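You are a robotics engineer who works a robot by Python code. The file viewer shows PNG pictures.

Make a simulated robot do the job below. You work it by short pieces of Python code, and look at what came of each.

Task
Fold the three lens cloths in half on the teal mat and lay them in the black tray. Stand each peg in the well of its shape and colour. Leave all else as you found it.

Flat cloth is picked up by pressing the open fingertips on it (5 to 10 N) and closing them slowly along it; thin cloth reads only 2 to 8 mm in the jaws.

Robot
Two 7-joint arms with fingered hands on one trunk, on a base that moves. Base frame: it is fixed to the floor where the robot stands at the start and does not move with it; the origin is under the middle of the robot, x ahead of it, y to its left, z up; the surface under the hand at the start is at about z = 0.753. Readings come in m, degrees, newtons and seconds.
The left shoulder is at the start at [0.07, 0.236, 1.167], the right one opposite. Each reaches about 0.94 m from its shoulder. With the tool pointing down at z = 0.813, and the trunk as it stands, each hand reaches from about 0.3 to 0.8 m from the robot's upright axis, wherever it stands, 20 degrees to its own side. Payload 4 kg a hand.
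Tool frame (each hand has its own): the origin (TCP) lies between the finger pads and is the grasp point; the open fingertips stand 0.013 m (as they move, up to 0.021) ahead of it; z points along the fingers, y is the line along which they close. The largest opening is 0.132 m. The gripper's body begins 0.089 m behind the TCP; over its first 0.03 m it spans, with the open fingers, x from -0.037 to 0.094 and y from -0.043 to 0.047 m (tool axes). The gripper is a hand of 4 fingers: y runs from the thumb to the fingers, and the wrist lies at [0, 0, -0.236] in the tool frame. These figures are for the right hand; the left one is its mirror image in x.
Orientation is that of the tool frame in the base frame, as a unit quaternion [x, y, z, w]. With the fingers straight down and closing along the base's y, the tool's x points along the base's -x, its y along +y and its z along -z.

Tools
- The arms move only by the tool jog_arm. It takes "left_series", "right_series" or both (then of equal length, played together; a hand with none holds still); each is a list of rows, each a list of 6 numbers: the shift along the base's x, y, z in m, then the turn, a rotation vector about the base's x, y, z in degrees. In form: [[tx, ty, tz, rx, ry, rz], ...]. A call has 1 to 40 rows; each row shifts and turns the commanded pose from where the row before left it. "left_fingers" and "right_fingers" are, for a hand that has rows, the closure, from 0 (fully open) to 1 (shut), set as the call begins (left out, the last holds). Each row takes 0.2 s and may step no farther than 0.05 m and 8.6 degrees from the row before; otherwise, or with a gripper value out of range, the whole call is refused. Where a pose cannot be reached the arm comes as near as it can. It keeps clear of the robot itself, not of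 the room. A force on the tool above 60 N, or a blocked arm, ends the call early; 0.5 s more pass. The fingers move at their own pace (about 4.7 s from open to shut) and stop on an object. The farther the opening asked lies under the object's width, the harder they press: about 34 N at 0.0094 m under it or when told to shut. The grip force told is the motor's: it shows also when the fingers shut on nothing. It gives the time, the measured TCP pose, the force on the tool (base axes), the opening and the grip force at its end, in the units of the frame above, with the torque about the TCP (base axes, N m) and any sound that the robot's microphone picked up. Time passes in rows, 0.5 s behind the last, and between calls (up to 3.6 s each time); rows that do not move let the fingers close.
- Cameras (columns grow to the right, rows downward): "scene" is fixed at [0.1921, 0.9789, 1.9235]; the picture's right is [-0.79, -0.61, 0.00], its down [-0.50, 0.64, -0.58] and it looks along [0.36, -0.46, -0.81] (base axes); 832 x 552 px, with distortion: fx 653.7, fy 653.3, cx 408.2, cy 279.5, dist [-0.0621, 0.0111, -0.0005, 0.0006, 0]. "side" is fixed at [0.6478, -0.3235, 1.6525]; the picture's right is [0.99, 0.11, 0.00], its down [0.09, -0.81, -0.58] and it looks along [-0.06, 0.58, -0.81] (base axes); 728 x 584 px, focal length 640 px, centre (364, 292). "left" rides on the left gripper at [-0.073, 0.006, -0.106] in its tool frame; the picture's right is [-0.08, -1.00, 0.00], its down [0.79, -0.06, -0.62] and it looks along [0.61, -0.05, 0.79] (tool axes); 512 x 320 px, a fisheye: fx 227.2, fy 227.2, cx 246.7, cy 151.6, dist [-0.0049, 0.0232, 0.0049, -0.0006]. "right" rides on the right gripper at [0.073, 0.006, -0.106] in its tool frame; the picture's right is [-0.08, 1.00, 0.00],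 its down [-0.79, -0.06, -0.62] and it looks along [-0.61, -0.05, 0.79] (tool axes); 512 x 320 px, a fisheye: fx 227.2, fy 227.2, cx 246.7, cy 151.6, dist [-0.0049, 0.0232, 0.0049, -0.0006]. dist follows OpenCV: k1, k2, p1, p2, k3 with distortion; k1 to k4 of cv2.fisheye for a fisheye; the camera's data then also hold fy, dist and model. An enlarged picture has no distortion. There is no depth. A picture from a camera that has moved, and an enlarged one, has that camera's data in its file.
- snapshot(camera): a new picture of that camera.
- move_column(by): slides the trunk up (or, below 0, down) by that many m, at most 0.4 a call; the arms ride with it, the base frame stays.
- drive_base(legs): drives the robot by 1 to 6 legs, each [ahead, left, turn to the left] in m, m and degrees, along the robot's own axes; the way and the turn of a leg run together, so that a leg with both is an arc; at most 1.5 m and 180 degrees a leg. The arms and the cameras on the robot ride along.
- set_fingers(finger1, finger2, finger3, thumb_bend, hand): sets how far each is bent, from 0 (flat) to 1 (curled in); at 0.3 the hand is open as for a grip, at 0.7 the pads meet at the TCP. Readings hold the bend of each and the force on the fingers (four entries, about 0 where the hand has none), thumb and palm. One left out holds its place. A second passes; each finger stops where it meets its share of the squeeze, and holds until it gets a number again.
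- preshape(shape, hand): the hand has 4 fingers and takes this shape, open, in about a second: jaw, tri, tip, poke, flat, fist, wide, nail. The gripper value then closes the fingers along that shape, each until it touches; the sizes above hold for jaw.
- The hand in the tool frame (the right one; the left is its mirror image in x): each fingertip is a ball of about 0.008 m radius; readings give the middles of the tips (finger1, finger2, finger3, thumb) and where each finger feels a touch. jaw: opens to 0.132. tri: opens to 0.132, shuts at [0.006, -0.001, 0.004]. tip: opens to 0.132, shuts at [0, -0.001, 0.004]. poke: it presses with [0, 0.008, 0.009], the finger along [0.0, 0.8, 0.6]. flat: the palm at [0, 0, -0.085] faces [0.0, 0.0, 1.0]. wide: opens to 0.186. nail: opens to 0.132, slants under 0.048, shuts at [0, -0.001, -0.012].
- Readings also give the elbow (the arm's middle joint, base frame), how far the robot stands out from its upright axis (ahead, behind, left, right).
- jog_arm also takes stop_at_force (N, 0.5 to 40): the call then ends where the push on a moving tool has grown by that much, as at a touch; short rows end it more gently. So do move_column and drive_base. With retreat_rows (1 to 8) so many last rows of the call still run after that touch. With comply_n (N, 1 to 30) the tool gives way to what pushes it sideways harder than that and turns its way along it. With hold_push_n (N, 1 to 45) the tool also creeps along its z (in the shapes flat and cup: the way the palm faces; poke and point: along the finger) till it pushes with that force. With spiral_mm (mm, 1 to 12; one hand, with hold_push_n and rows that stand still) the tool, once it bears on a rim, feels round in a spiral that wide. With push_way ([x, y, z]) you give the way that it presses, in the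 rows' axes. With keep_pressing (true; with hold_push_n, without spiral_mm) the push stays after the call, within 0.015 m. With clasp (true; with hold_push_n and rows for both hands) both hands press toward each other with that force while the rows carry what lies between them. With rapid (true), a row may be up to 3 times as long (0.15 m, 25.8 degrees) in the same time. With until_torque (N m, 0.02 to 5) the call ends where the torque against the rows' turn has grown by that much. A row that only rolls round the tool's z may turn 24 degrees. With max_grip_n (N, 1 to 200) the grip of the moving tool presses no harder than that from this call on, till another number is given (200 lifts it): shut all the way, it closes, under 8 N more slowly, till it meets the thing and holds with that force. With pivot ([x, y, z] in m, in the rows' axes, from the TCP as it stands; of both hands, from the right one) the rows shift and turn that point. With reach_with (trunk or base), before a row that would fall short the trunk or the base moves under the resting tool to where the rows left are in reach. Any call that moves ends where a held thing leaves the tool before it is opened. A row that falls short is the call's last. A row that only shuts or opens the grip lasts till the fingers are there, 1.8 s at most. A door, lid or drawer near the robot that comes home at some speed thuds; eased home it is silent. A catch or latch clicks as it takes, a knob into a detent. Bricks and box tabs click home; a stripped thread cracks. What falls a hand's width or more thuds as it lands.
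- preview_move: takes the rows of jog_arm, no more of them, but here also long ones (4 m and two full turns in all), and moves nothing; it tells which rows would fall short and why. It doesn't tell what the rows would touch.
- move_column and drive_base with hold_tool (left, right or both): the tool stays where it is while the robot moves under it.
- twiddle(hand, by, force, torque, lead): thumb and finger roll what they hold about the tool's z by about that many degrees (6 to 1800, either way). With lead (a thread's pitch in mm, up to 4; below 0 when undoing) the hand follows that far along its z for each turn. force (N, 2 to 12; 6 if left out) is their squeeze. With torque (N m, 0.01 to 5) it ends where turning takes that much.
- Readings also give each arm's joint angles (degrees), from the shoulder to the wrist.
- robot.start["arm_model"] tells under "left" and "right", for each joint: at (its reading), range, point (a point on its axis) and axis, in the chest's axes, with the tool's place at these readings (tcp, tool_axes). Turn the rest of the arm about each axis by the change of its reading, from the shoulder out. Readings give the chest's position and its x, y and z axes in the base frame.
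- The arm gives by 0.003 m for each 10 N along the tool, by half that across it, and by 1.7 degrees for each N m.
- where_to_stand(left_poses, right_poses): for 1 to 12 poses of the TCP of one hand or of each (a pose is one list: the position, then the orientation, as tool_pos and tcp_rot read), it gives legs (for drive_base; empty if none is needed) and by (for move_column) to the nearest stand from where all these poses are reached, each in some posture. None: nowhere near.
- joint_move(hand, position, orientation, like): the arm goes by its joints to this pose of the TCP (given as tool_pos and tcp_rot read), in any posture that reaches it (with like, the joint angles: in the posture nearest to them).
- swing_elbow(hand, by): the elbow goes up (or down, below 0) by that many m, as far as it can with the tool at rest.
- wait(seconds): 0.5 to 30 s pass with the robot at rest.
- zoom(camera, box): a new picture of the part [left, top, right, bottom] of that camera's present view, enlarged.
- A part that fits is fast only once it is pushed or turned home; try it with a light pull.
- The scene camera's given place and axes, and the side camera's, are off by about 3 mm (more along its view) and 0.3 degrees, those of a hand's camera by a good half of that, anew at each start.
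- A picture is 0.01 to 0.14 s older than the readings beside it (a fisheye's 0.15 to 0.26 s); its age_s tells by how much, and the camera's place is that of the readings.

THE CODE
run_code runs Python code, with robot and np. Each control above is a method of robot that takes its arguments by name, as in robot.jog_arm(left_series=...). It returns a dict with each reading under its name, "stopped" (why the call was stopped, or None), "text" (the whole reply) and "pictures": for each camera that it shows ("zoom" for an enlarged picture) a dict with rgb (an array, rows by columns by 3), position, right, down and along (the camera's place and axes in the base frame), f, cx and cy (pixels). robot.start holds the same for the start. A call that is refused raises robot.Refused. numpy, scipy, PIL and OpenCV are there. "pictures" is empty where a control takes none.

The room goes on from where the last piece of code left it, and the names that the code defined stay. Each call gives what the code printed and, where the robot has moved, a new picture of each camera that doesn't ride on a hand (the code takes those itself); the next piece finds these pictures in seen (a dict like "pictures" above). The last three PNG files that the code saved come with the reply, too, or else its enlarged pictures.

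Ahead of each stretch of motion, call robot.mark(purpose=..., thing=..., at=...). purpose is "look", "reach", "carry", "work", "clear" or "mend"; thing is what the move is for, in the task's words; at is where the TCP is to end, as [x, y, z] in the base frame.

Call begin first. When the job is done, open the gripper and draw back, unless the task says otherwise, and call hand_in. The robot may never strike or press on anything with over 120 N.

Request:
begin()

```text
The code runs in /workdir/runs/start0.
clock: 0.0
left_tool_pos: [0.4081, 0.3813, 0.9895]
left_tcp_rot: [0.004, 1.0, -0.001, 0.001]
left_force: [0.0, 0.0, 0.0]
left_moment: [0.0, 0.0, 0.0]
left_finger_gap: 0.1319
left_gripper_force: 0.2
left_shape: jaw
left_bend: [0.3, 0.3, 0.3, 0.3]
left_finger forces: [0.1, 0.1, 0.1, 0.0, 0.0, 0.1]
left_fingertips: [[-0.0229, 0.0729, 0.0049], [-0.0001, 0.0738, 0.0049], [0.0231, 0.0732, 0.0041], [-0.0001, -0.0754, 0.0043]]
left_joint angles: [-10.7, 132.5, 11.0, 125.4, -60.4, 30.8, -128.4]
left_elbow: [0.145, 0.4871, 1.3959]
right_tool_pos: [0.482, 0.0343, 1.0874]
right_tcp_rot: [-0.004, 1.0, -0.004, -0.002]
right_force: [0.0, 0.0, 0.0]
right_moment: [0.0, 0.0, 0.0]
right_finger_gap: 0.1319
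right_gripper_force: 0.2
right_shape: jaw
right_bend: [0.3, 0.3, 0.3, 0.3]
right_finger forces: [0.0, 0.0, 0.0, 0.0, 0.0, 0.1]
right_fingertips: [[0.0236, 0.0746, 0.0055], [0.0, 0.0736, 0.005], [-0.0229, 0.0736, 0.0053], [0.0002, -0.075, 0.004]]
right_joint angles: [138.1, 2.0, -112.8, 89.5, -70.3, 48.3, 85.5]
right_elbow: [0.311, -0.2179, 1.418]
trunk travel left (down, up): [-0.646, 0.294]
robot x, y, heading: [0.003, 0.0027, 0.3]
stands out: [0.53, 0.29, 0.58, 0.3]
chest position: [0.0033, 0.0017, 1.1668]
chest axes: [[1.0, 0.0, -0.0029], [0.0, 1.0, -0.0016], [0.0029, 0.0016, 1.0]]
at 0 s; pictures: scene, side
```

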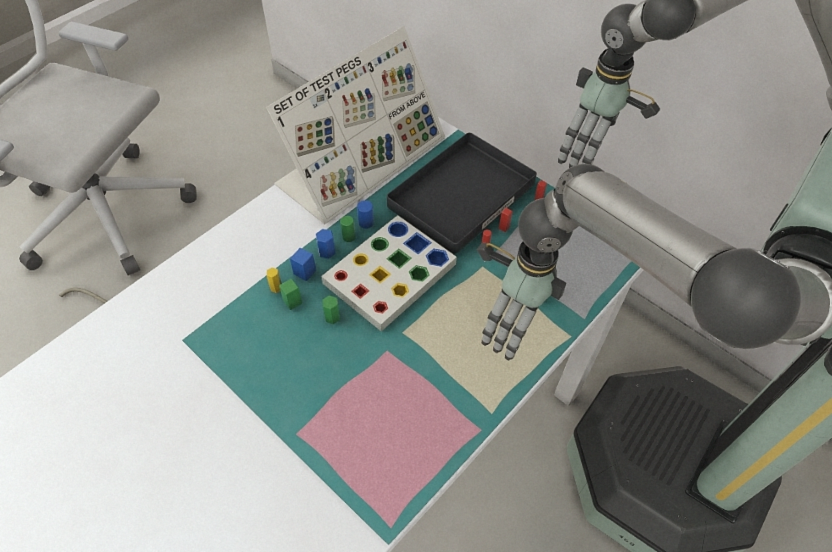

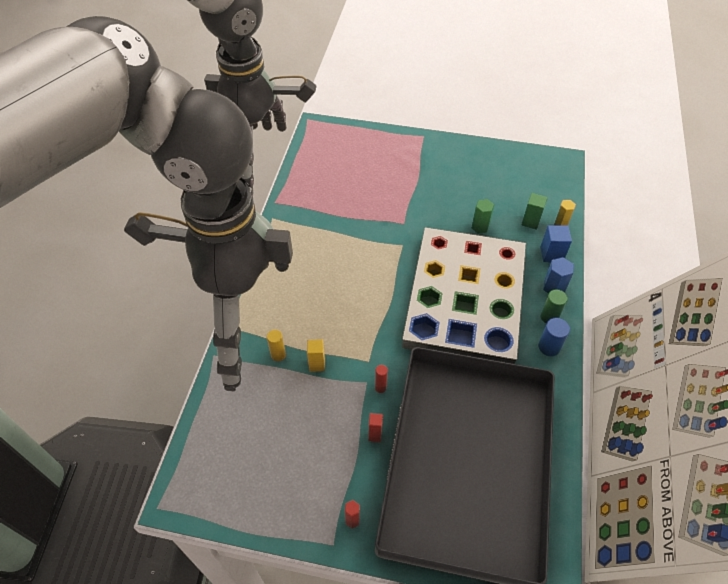

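```python
import numpy as np, cv2
from PIL import Image
print(robot.start.keys())
for k,v in robot.start['pictures'].items():
    print(k,{a:(b if a!='rgb' else b.shape) for a,b in v.items()})
print(robot.start['arm_model'])
def save(p,name):
    Image.fromarray(p['rgb'] if isinstance(p,dict) else p).save(name)
z1=robot.zoom(camera='scene',box=[260,20,460,220])['pictures']['zoom']; save(z1,'z1.png')
z2=robot.zoom(camera='side',box=[400,180,600,380])['pictures']['zoom']; save(z2,'z2.png')
z3=robot.zoom(camera='scene',box=[255,180,465,340])['pictures']['zoom']; save(z3,'z3.png')
print({a:(b if a!='rgb' else b.shape) for a,b in z1.items()})
```

```text
dict_keys(['stopped', 'text', 'clock', 'left_tool_pos', 'left_tcp_rot', 'left_force', 'left_moment', 'left_finger_gap', 'left_gripper_force', 'left_shape', 'left_bend', 'left_finger forces', 'left_fingertips', 'left_joint angles', 'left_elbow', 'right_tool_pos', 'right_tcp_rot', 'right_force', 'right_moment', 'right_finger_gap', 'right_gripper_force', 'right_shape', 'right_bend', 'right_finger forces', 'right_fingertips', 'right_joint angles', 'right_elbow', 'trunk travel left (down, up)', 'robot x, y, heading', 'stands out', 'chest position', 'chest axes', 'pictures', 'arm_model'])
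scene {'position': array([0.1921, 0.9789, 1.9235]), 'right': array([-0.7929, -0.6094,  0.    ]), 'down': array([-0.4952,  0.6443, -0.5828]), 'along': array([ 0.3551, -0.4621, -0.8126]), 'f': 653.7, 'cx': 408.2, 'cy': 279.5, 'fy': 653.3, 'dist': array([-0.0621,  0.0111, -0.0005,  0.0006,  0.    ]), 'model': 'radial', 'age_s': 0.073, 'rgb': (552, 832, 3)}
right {'position': array([0.4103, 0.0401, 1.1941]), 'right': array([ 0.0696,  0.9976, -0.0069]), 'down': array([ 0.7887, -0.0508,  0.6128]), 'along': array([ 0.6109, -0.0481, -0.7903]), 'f': 227.2, 'cx': 246.7, 'cy': 151.6, 'fy': 227.2, 'dist': array([-0.0049,  0.0232,  0.0049, -0.0006]), 'model': 'fisheye', 'age_s': 0.225, 'rgb': (320, 512, 3)}
left {'position': array([0.4816, 0.3866, 1.0956]), 'right': array([ 6.760e-02, -9.977e-01,  7.000e-04]), 'down': array([-0.786 , -0.0528,  0.616 ]), 'along': array([-0.6145, -0.0422, -0.7878]), 'f': 227.2, 'cx': 246.7, 'cy': 151.6, 'fy': 227.2, 'dist': array([-0.0049,  0.0232,  0.0049, -0.0006]), 'model': 'fisheye', 'age_s': 0.157, 'rgb': (320, 512, 3)}
side {'position': array([ 0.6478, -0.3235,  1.6525]), 'right': array([0.9939, 0.1105, 0.    ]), 'down': array([ 0.09  , -0.8099, -0.5797]), 'along': array([-0.064 ,  0.5761, -0.8149]), 'f': 639.9, 'cx': 364.0, 'cy': 292.0, 'age_s': 0.103, 'rgb': (584, 728, 3)}
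{'left': {'at': [-10.72, 132.53, 11.05, 125.35, -60.44, 30.84, -128.36], 'range': [[-66.0, 170.0], [-23.0, 147.0], [-147.0, 147.0], [2.0, 144.0], [-84.0, 84.0], [-115.0, 115.0], [-172.0, 172.0]], 'point': [[0.0666, 0.1604, 0.0007], [0.0666, 0.2336, 0.0009], [0.0795, 0.3103, 0.0702], [0.1407, 0.4852, 0.2308], [0.3682, 0.3528, 0.1298], [0.4005, 0.3776, 0.0627], [0.401, 0.3777, 0.0077]], 'axis': [[0.0, -1.0, -0.0016], [0.9831, 0.0003, -0.1832], [-0.1239, -0.7358, -0.6657], [0.0558, 0.6647, -0.745], [-0.6742, -0.5253, -0.5191], [-0.613, 0.7901, -0.0032], [-0.008, -0.0022, 1.0]], 'slides': [False, False, False, False, False, False, False], 'tcp': [0.4024, 0.3781, -0.1737], 'tool_axes': [[-0.9999, 0.0095, -0.008], [0.0095, 1.0, 0.0023], [0.008, 0.0022, -1.0]]}, 'right': {'at': [138.14, 1.96, -112.84, 89.48, -70.34, 48.34, 85.53], 'range': [[-66.0, 170.0], [-23.0, 147.0], [-147.0, 147.0], [2.0, 144.0], [-84.0, 84.0], [-115.0, 115.0], [-172.0, 172.0]], 'point': [[0.0666, -0.1642, 0.0002], [0.0666, -0.2374, 0.0001], [0.1359, -0.2411, 0.0779], [0.3073, -0.2207, 0.252], [0.4168, 0.0359, 0.212], [0.4754, 0.0317, 0.16], [0.4755, 0.0315, 0.105]], 'axis': [[0.0, -1.0, -0.0016], [0.7468, 0.0011, -0.6651], [0.6647, -0.0353, 0.7463], [-0.6794, 0.387, 0.6235], [0.6618, -0.0438, 0.7484], [0.0698, 0.9976, -0.0034], [0.0017, -0.0035, -1.0]], 'slides': [False, False, False, False, False, False, False], 'tcp': [0.4758, 0.0308, -0.0764], 'tool_axes': [[-1.0, -0.0082, -0.0016], [-0.0082, 1.0, -0.0035], [0.0017, -0.0035, -1.0]]}}
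{'position': array([0.1921, 0.9789, 1.9235]), 'right': array([-0.7929, -0.6094,  0.    ]), 'down': array([-0.4952,  0.6443, -0.5828]), 'along': array([ 0.3551, -0.4621, -0.8126]), 'f': 1769.2, 'cx': 548.5, 'cy': 711.4, 'age_s': 0.073, 'rgb': (550, 832, 3)}
at 0 s; pictures: z1.png, z2.png, z3.png
```

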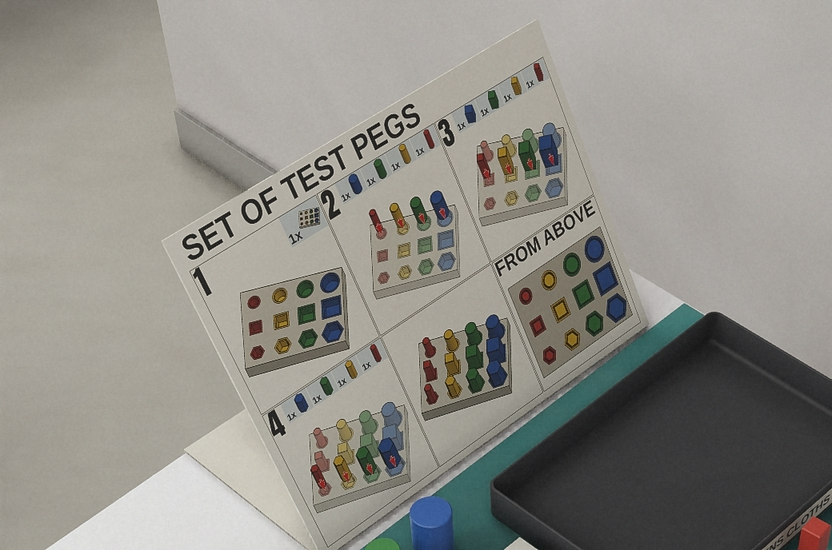

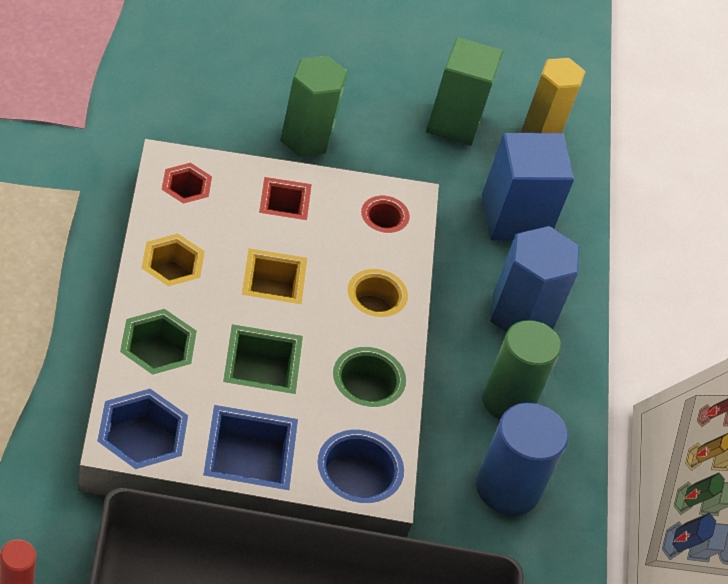

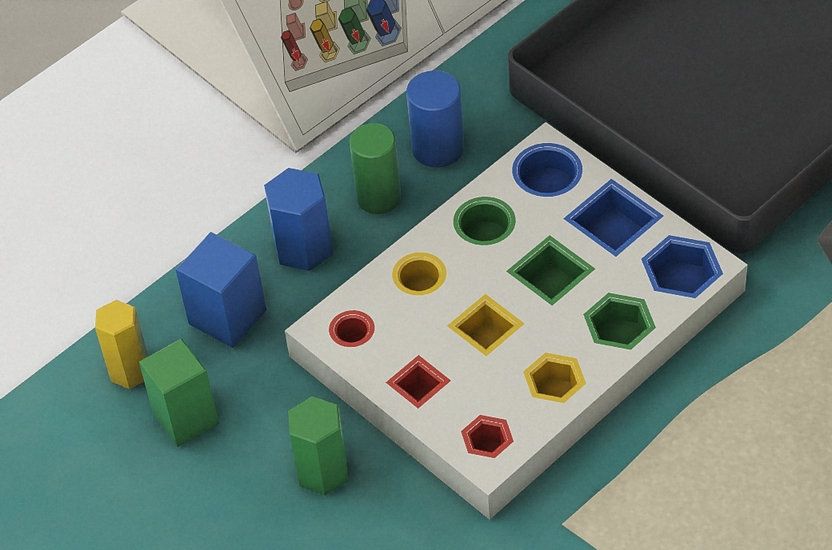

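```python
z4=robot.zoom(camera='side',box=[240,310,420,550])['pictures']['zoom']; save(z4,'z1.png')
l=robot.snapshot(camera='left')['pictures']['left']; r=robot.snapshot(camera='right')['pictures']['right']
save(cv2.resize(l['rgb'],None,fx=2,fy=2,interpolation=cv2.INTER_CUBIC),'z2.png')
save(cv2.resize(r['rgb'],None,fx=2,fy=2,interpolation=cv2.INTER_CUBIC),'z3.png')
print({a:(b if a!='rgb' else b.shape) for a,b in z4.items()})
```

```text
{'position': array([ 0.6478, -0.3235,  1.6525]), 'right': array([0.9939, 0.1105, 0.    ]), 'down': array([ 0.09  , -0.8099, -0.5797]), 'along': array([-0.064 ,  0.5761, -0.8149]), 'f': 1557.2, 'cx': 446.7, 'cy': -43.8, 'age_s': 0.103, 'rgb': (584, 728, 3)}
at 0 s; pictures: z1.png, z2.png, z3.png
```

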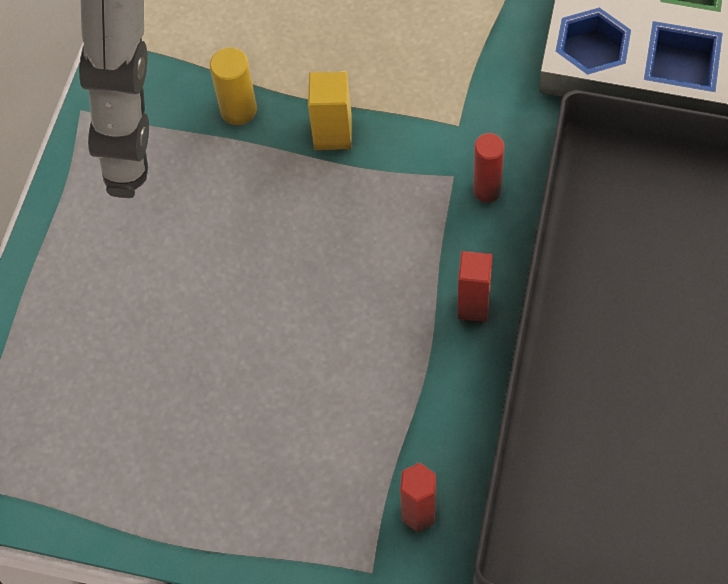

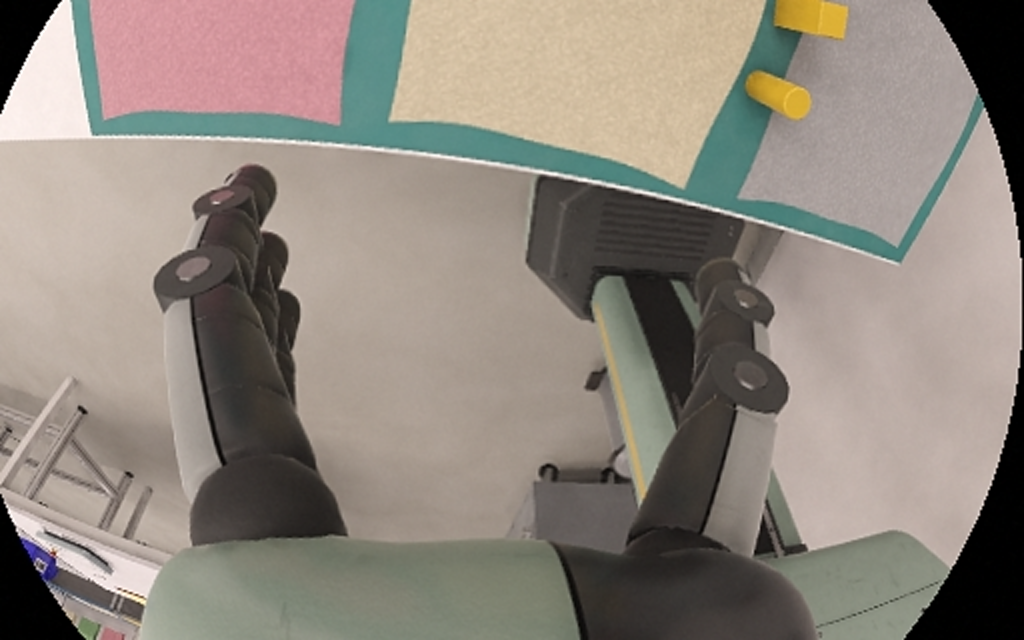

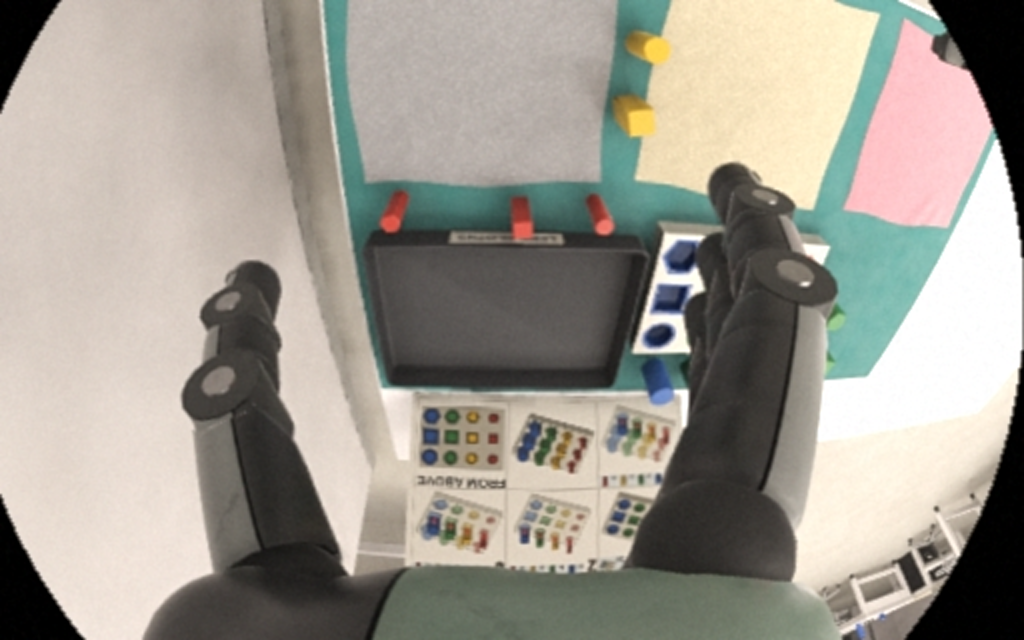

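```python
from scipy.spatial.transform import Rotation as Rot
from scipy.optimize import least_squares
def camR(p): return np.array([p['right'],p['down'],p['along']],float)
def proj(p,X):
    X=np.atleast_2d(np.asarray(X,float)); c=(X-p['position'])@camR(p).T
    x=c[:,0]/c[:,2]; y=c[:,1]/c[:,2]; m=p.get('model'); fy=p.get('fy',p['f'])
    if m=='radial':
        k1,k2,p1,p2,k3=p['dist']; r2=x*x+y*y; s=1+k1*r2+k2*r2**2+k3*r2**3
        x,y=x*s+2*p1*x*y+p2*(r2+2*x*x), y*s+p1*(r2+2*y*y)+2*p2*x*y
    elif m=='fisheye':
        r=np.hypot(c[:,0],c[:,1]); th=np.arctan2(r,c[:,2]); k=p['dist']
        td=th*(1+k[0]*th**2+k[1]*th**4+k[2]*th**6+k[3]*th**8)
        x=c[:,0]/np.maximum(r,1e-9)*td; y=c[:,1]/np.maximum(r,1e-9)*td
    return np.stack([p['f']*x+p['cx'],fy*y+p['cy']],1)
def ray(p,uv):
    uv=np.atleast_2d(np.asarray(uv,float)); m=p.get('model'); fy=p.get('fy',p['f'])
    K=np.array([[p['f'],0,p['cx']],[0,fy,p['cy']],[0,0,1]])
    if m=='radial': xy=cv2.undistortPoints(uv[:,None],K,np.array(p['dist']))[:,0]; d=np.c_[xy,np.ones(len(xy))]
    elif m=='fisheye':
        x=(uv[:,0]-p['cx'])/p['f']; y=(uv[:,1]-p['cy'])/fy; td=np.hypot(x,y); k=p['dist']; th=td.copy()
        for _ in range(30): th=td/(1+k[0]*th**2+k[1]*th**4+k[2]*th**6+k[3]*th**8)
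        d=np.c_[x/np.maximum(td,1e-9)*np.sin(th),y/np.maximum(td,1e-9)*np.sin(th),np.cos(th)]
    else: d=np.c_[(uv[:,0]-p['cx'])/p['f'],(uv[:,1]-p['cy'])/fy,np.ones(len(uv))]
    d=d@np.linalg.inv(camR(p)).T
    return d/np.linalg.norm(d,axis=1,keepdims=True)
def onz(p,uv,z):
    d=ray(p,uv); t=(z-p['position'][2])/d[:,2]; return p['position']+d*t[:,None]
def tri(obs):
    A=np.zeros((3,3)); b=np.zeros(3)
    for p,uv in obs:
        d=ray(p,uv)[0]; M=np.eye(3)-np.outer(d,d); A+=M; b+=M@p['position']
    X=np.linalg.solve(A,b)
    e=[np.linalg.norm(np.cross(X-p['position'],ray(p,uv)[0])) for p,uv in obs]
    return X,np.array(e)
def ortho(p,z,xr=(0.25,0.95),yr=(-0.2,0.75),res=0.001,grid=0.05):
    # picture: up = +x, left = +y
    xs=np.arange(xr[1],xr[0],-res); ys=np.arange(yr[1],yr[0],-res)
    X,Y=np.meshgrid(xs,ys,indexing='ij'); P=np.stack([X.ravel(),Y.ravel(),np.full(X.size,z)],1)
    uv=proj(p,P).reshape(len(xs),len(ys),2).astype(np.float32)
    im=cv2.remap(p['rgb'],uv[...,0],uv[...,1],cv2.INTER_CUBIC)
    if grid:
        ov=im.copy()
        for x in np.arange(np.ceil(xr[0]/grid)*grid,xr[1],grid):
            r=int(round((xr[1]-x)/res)); cv2.line(ov,(0,r),(im.shape[1],r),(255,255,255),1)
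        for y in np.arange(np.ceil(yr[0]/grid)*grid,yr[1],grid):
            c=int(round((yr[1]-y)/res)); cv2.line(ov,(c,0),(c,im.shape[0]),(255,255,255),1)
        im=cv2.addWeighted(im,0.75,ov,0.25,0)
        for x in np.arange(np.ceil(xr[0]/grid)*grid,xr[1],grid):
            r=int(round((xr[1]-x)/res)); cv2.putText(im,'%.2f'%x,(0,r),0,0.4,(255,0,0),1)
        for y in np.arange(np.ceil(yr[0]/grid)*grid,yr[1],grid):
            c=int(round((yr[1]-y)/res)); cv2.putText(im,'%.2f'%y,(c-12,12),0,0.4,(255,0,0),1)
    return im
S0=robot.start['pictures']
save(ortho(S0['scene'],0.753),'z1.png'); save(ortho(S0['side'],0.753),'z2.png'); save(ortho(S0['right'],0.753),'z3.png')
```

```text
at 0 s; pictures: z1.png, z2.png, z3.png
```

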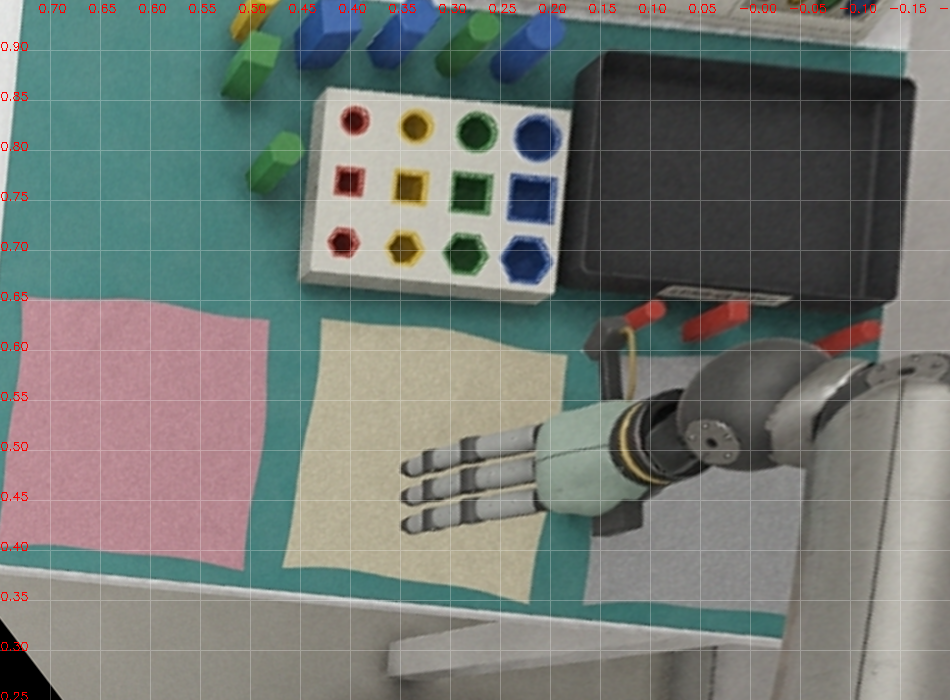

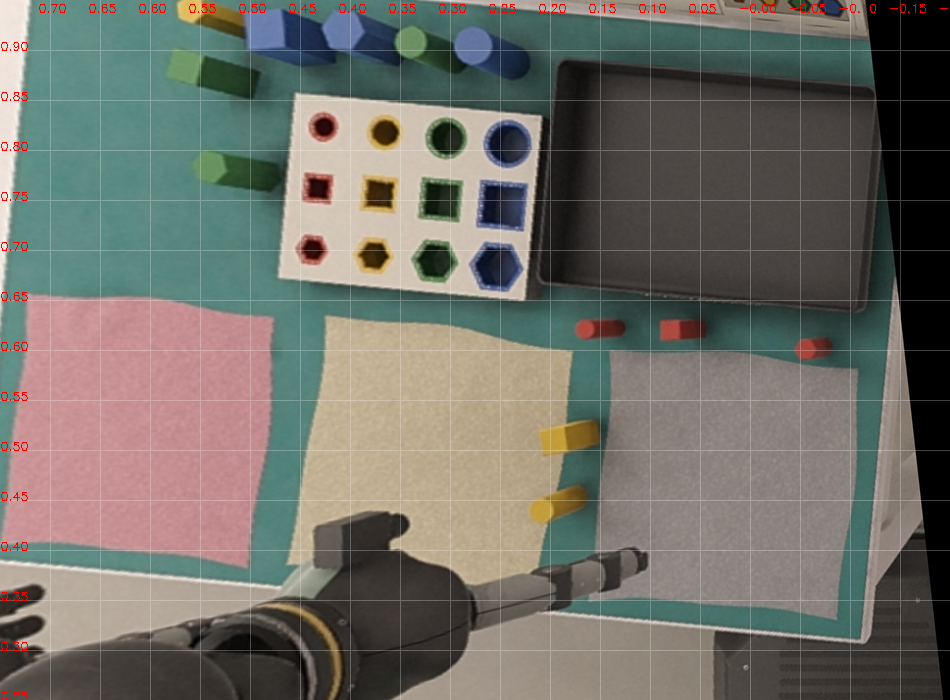

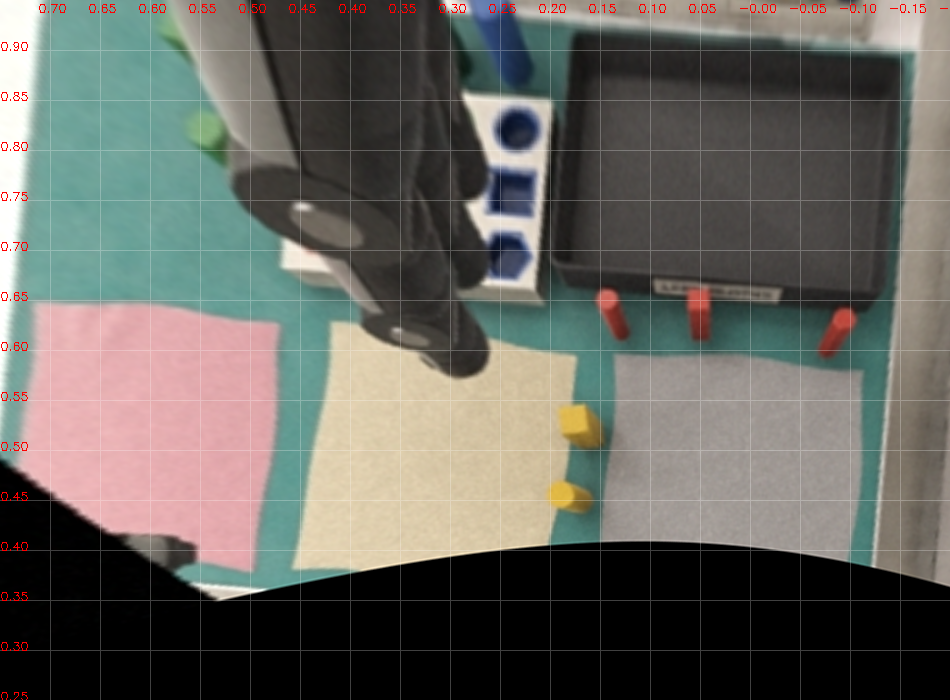

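```python
def Z(cam,box,name=None):
    p=robot.zoom(camera=cam,box=list(box))['pictures']['zoom']
    if name: save(p,name)
    return p
a=Z('scene',[530,330,832,552],'z1.png')
b=Z('scene',[530,0,700,180],'z2.png')
c=Z('side',[270,110,430,230],'z3.png')
```

```text
at 0 s; pictures: z1.png, z2.png, z3.png
```

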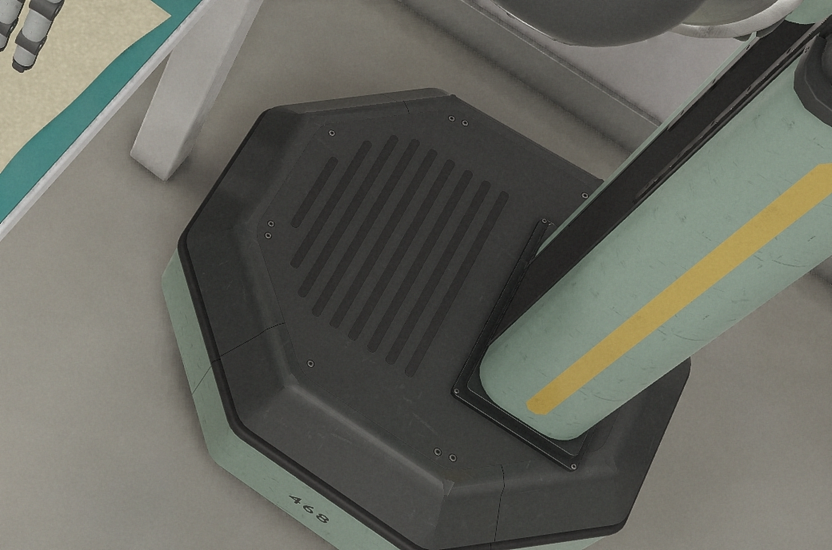

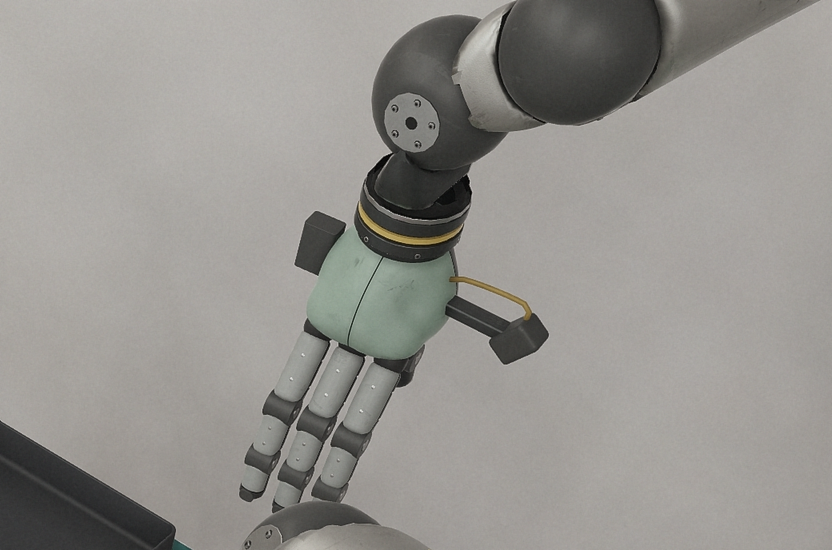

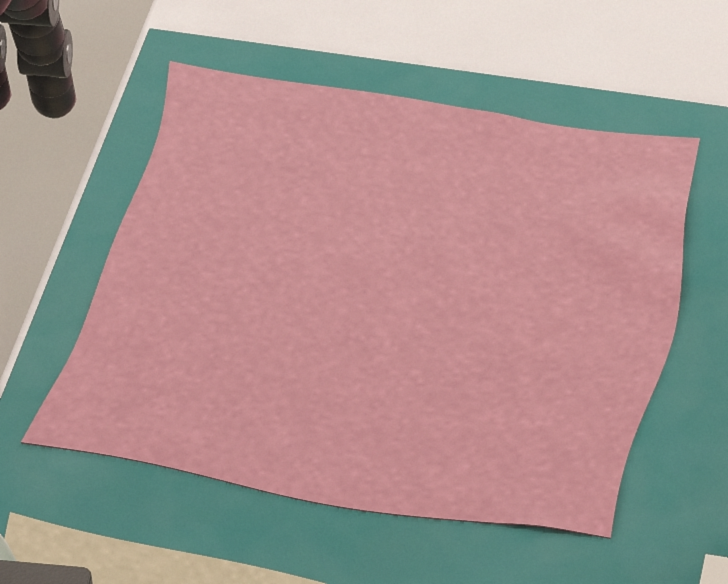

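```python
save(ortho(S0['scene'],0.0,xr=(-0.6,2.0),yr=(-1.0,1.2),res=0.003,grid=0.2),'z1.png')
sc=S0['scene']; sd=S0['side']
print('leg',onz(a,[[131,158],[166,181],[190,155]],0))
print('base',onz(a,[[163,275],[205,450]],0.03), onz(a,[[180,243],[265,111],[232,428],[450,95]],0.15))
print('wall',onz(a,[[390,20],[650,175]],0))
print('wall2',onz(z1,[[178,152],[270,195]],0))
# triangulate board corners
for n,u,v in [('far-left',(286,331),(438,185)),('near-left',(490,494),(146,140)),('near-right',(746,264),(81,465)),('far-right',(546,123),(412,523))]:
    print(n,tri([(z3,u),(z2,v)]))
save(ortho(S0['left'],0.753),'z2.png')
save(ortho(S0['side'],0.0,xr=(-0.6,2.0),yr=(-1.0,1.8),res=0.003,grid=0.2),'z3.png')
```

```text
leg [[ 3.77135513e-01 -3.46088385e-02 -2.22044605e-16]
 [ 3.22968252e-01 -3.38666797e-02  0.00000000e+00]
 [ 3.16031615e-01 -8.71574242e-02  0.00000000e+00]]
base [[0.26007716 0.0978399  0.03      ]
 [0.11308337 0.25790813 0.03      ]] [[ 0.25942882  0.10589286  0.15      ]
 [ 0.2605641  -0.11624781  0.15      ]
 [ 0.10568668  0.26373226  0.15      ]
 [ 0.08341298 -0.28111629  0.15      ]]
wall [[ 1.91815378e-01 -4.49061661e-01  0.00000000e+00]
 [-1.88129678e-01 -4.37658455e-01 -2.22044605e-16]]
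wall2 [[ 2.26681356 -0.66861892  0.        ]
 [ 2.06162752 -0.68028329  0.        ]]
far-left (array([0.8505122 , 0.4332432 , 0.77476169]), array([0.00192871, 0.00192871]))
near-left (array([0.67152499, 0.44933359, 0.77535513]), array([0.00214012, 0.00214012]))
near-right (array([0.64969066, 0.21145298, 0.77431584]), array([0.00156605, 0.00156605]))
far-right (array([0.82830693, 0.19471501, 0.77389959]), array([0.00229034, 0.00229034]))
at 0 s; pictures: z1.png, z2.png, z3.png
```

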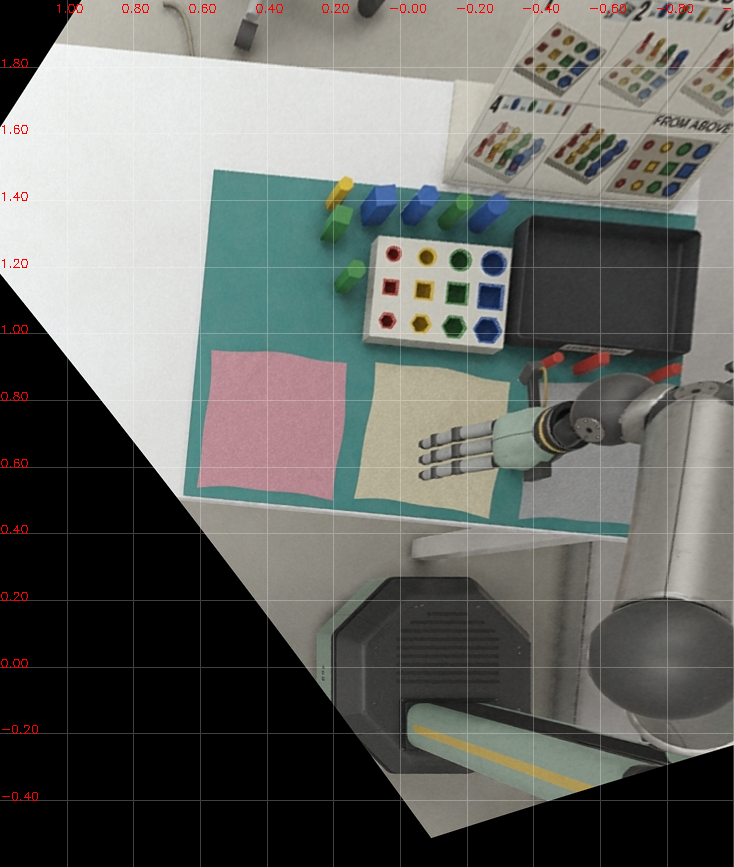

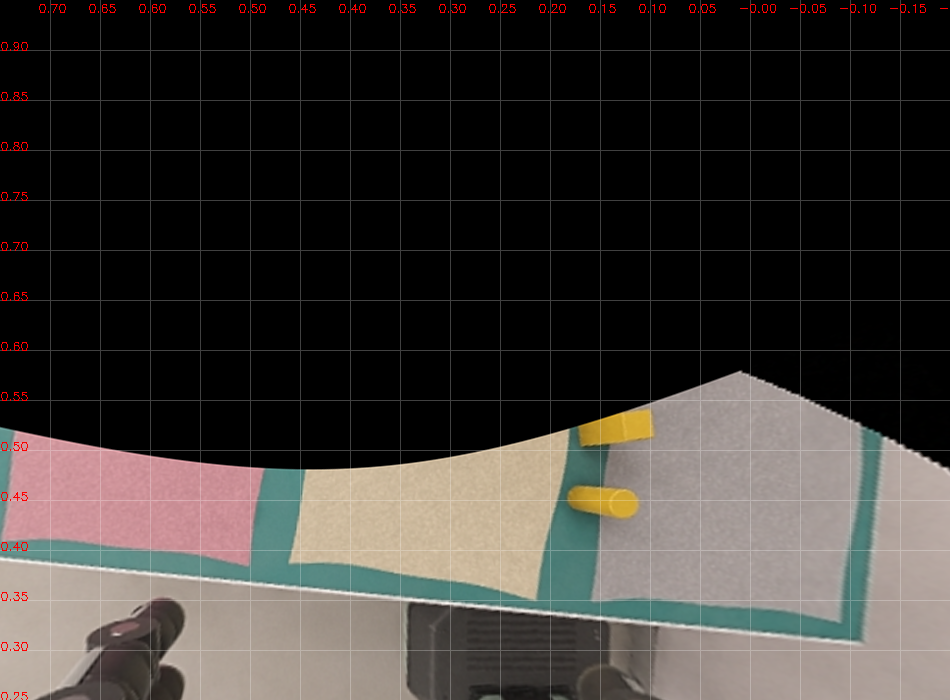

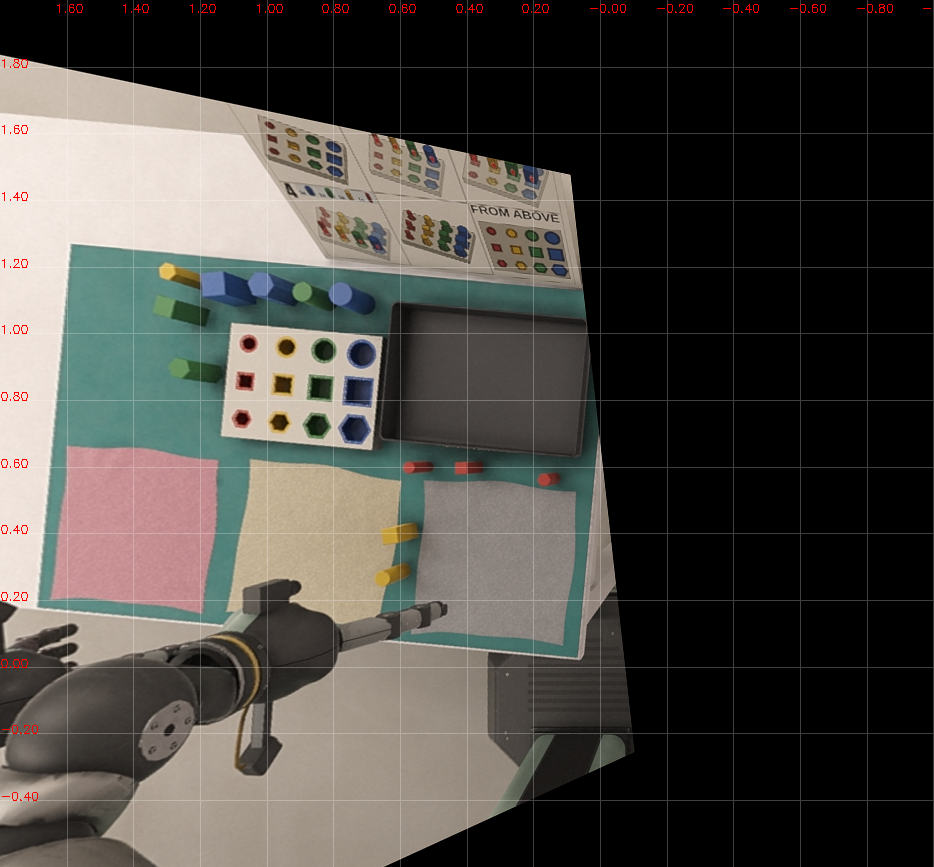

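```python
c1=Z('side',[330,115,430,195]); c2=Z('side',[270,165,370,235]); c3=Z('side',[345,160,435,230])
def enh(p,k=3):
    g=p['rgb'].astype(np.float32); m=cv2.GaussianBlur(g,(0,0),3); mm=np.median(m[200:400,200:500].reshape(-1,3),0)
    return np.clip((m-mm)*k+140,0,255).astype(np.uint8)
save(enh(c1,6),'z1.png'); save(c3,'z2.png')
AM=robot.start['arm_model']
def fk(side,q):
    m=AM[side]; R=np.eye(3); t=np.zeros(3); pts=[]
    for i in range(7):
        ax=np.array(m['axis'][i]); ax=ax/np.linalg.norm(ax); p=np.array(m['point'][i])
        pts.append(R@p+t)
        Ri=Rot.from_rotvec(ax*np.radians(q[i]-m['at'][i])).as_matrix()
        t=R@(p-Ri@p)+t; R=R@Ri
    return R@np.array(m['tcp'])+t, R@np.array(m['tool_axes']).T, np.array(pts)
for s in ('left','right'):
    p,R,pts=fk(s,AM[s]['at']); print(s,p,np.round(R,2)); print(np.round(pts,3)); print(np.linalg.norm(pts[3]-pts[1]),np.linalg.norm(pts[5]-pts[3]))
print(robot.start['text'])
```

```text
left [ 0.4024  0.3781 -0.1737] [[-1.    0.01  0.01]
 [ 0.01  1.    0.  ]
 [-0.01  0.   -1.  ]]
[[0.067 0.16  0.001]
 [0.067 0.234 0.001]
 [0.08  0.31  0.07 ]
 [0.141 0.485 0.231]
 [0.368 0.353 0.13 ]
 [0.4   0.378 0.063]
 [0.401 0.378 0.008]]
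0.34877984460114664 0.32761472799616326
right [ 0.4758  0.0308 -0.0764] [[-1.   -0.01  0.  ]
 [-0.01  1.   -0.  ]
 [-0.   -0.   -1.  ]]
[[ 0.067 -0.164  0.   ]
 [ 0.067 -0.237  0.   ]
 [ 0.136 -0.241  0.078]
 [ 0.307 -0.221  0.252]
 [ 0.417  0.036  0.212]
 [ 0.475  0.032  0.16 ]
 [ 0.476  0.032  0.105]]
0.34881082265319696 0.3169027768890642
clock: 0.0
left_tool_pos: [0.4081, 0.3813, 0.9895]
left_tcp_rot: [0.004, 1.0, -0.001, 0.001]
left_force: [0.0, 0.0, 0.0]
left_moment: [0.0, 0.0, 0.0]
left_finger_gap: 0.1319
left_gripper_force: 0.2
left_shape: jaw
left_bend: [0.3, 0.3, 0.3, 0.3]
left_finger forces: [0.1, 0.1, 0.1, 0.0, 0.0, 0.1]
left_fingertips: [[-0.0229, 0.0729, 0.0049], [-0.0001, 0.0738, 0.0049], [0.0231, 0.0732, 0.0041], [-0.0001, -0.0754, 0.0043]]
left_joint angles: [-10.7, 132.5, 11.0, 125.4, -60.4, 30.8, -128.4]
left_elbow: [0.145, 0.4871, 1.3959]
right_tool_pos: [0.482, 0.0343, 1.0874]
right_tcp_rot: [-0.004, 1.0, -0.004, -0.002]
right_force: [0.0, 0.0, 0.0]
right_moment: [0.0, 0.0, 0.0]
right_finger_gap: 0.1319
right_gripper_force: 0.2
right_shape: jaw
right_bend: [0.3, 0.3, 0.3, 0.3]
right_finger forces: [0.0, 0.0, 0.0, 0.0, 0.0, 0.1]
right_fingertips: [[0.0236, 0.0746, 0.0055], [0.0, 0.0736, 0.005], [-0.0229, 0.0736, 0.0053], [0.0002, -0.075, 0.004]]
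right_joint angles: [138.1, 2.0, -112.8, 89.5, -70.3, 48.3, 85.5]
right_elbow: [0.311, -0.2179, 1.418]
trunk travel left (down, up): [-0.646, 0.294]
robot x, y, heading: [0.003, 0.0027, 0.3]
stands out: [0.53, 0.29, 0.58, 0.3]
chest position: [0.0033, 0.0017, 1.1668]
chest axes: [[1.0, 0.0, -0.0029], [0.0, 1.0, -0.0016], [0.0029, 0.0016, 1.0]]
at 0 s; pictures: z1.png, z2.png
```

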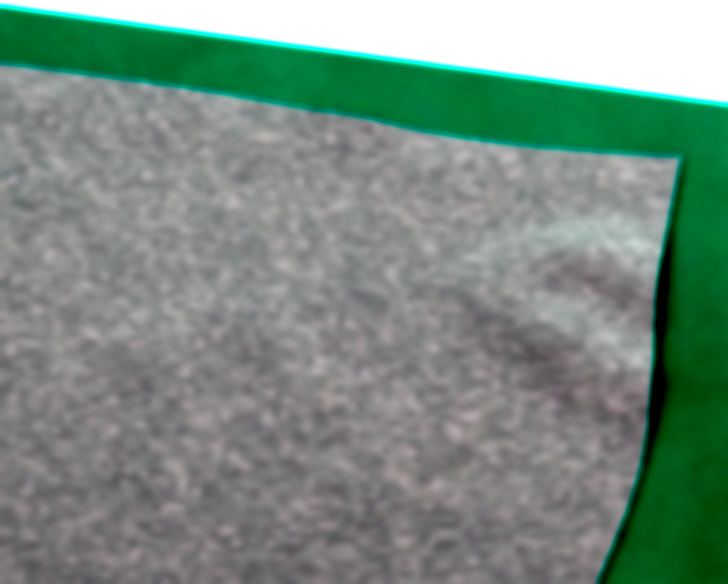

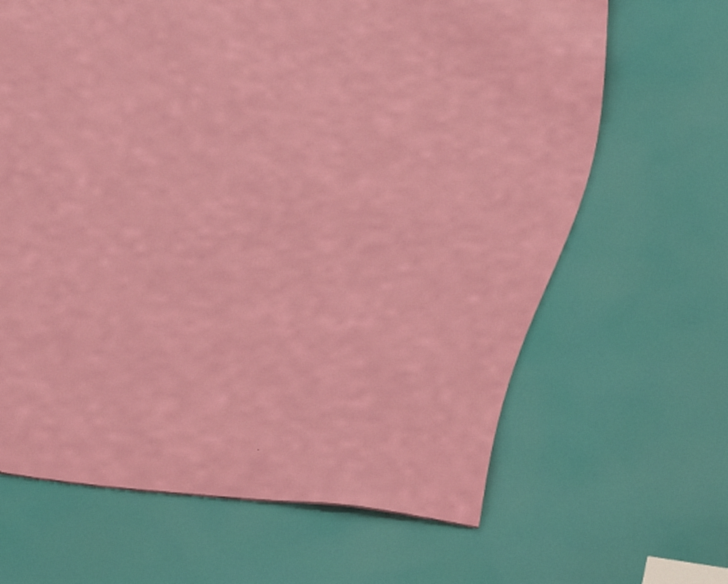

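```python
ZS={}
def Zc(cam,X,half=50):
    p=S0[cam]; uv=proj(p,X)[0]
    return Z(cam,[uv[0]-half,uv[1]-half*0.66,uv[0]+half,uv[1]+half*0.66])
peg0={'blue_round':(0.887,0.24),'green_round':(0.89,0.298),'blue_hex':(0.90,0.362),'blue_sq':(0.90,0.435),'yellow_hex':(0.922,0.51),'green_sq':(0.865,0.51),'green_hex':(0.772,0.488),
 'red_round':(0.62,0.135),'red_sq':(0.62,0.053),'red_hex':(0.602,-0.073),'yellow_sq':(0.516,0.162),'yellow_round':(0.452,0.175)}
for k,v in peg0.items():
    for cam in ('side','scene'):
        ZS[k,cam]=Zc(cam,[v[0],v[1],0.78],half=60 if cam=='side' else 69)
for cam in ('side','scene'):
    ZS['board',cam]=Zc(cam,[0.75,0.32,0.775],half=105 if cam=='side' else 90)
    ZS['tray',cam]=Zc(cam,[0.775,0.03,0.775],half=180 if cam=='side' else 100)
    for i,(x,y) in enumerate([(0.80,0.38),(0.79,0.26),(0.71,0.39),(0.70,0.27)]):
        ZS['board%d'%i,cam]=Zc(cam,[x,y,0.775],half=60 if cam=='side' else 69)
print(ZS['blue_sq','side']['f'],ZS['blue_sq','scene']['f'])
def tile(ims,n):
    h=max(i.shape[0] for i in ims); w=max(i.shape[1] for i in ims)
    out=np.zeros((h*((len(ims)+n-1)//n),w*n,3),np.uint8)
    for k,i in enumerate(ims): out[(k//n)*h:(k//n)*h+i.shape[0],(k%n)*w:(k%n)*w+i.shape[1]]=i
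    return out
def crop(p,r=150):
    h,w=p['rgb'].shape[:2]; return p['rgb'][h//2-r:h//2+r,w//2-r:w//2+r]
save(tile([crop(ZS[k,'side']) for k in peg0],4),'z1.png')
save(tile([crop(ZS[k,'scene']) for k in peg0],4),'z2.png')
save(ZS['tray','scene'],'z3.png')
```

```text
3882.2 3915.8
at 0 s; pictures: z1.png, z2.png, z3.png
```

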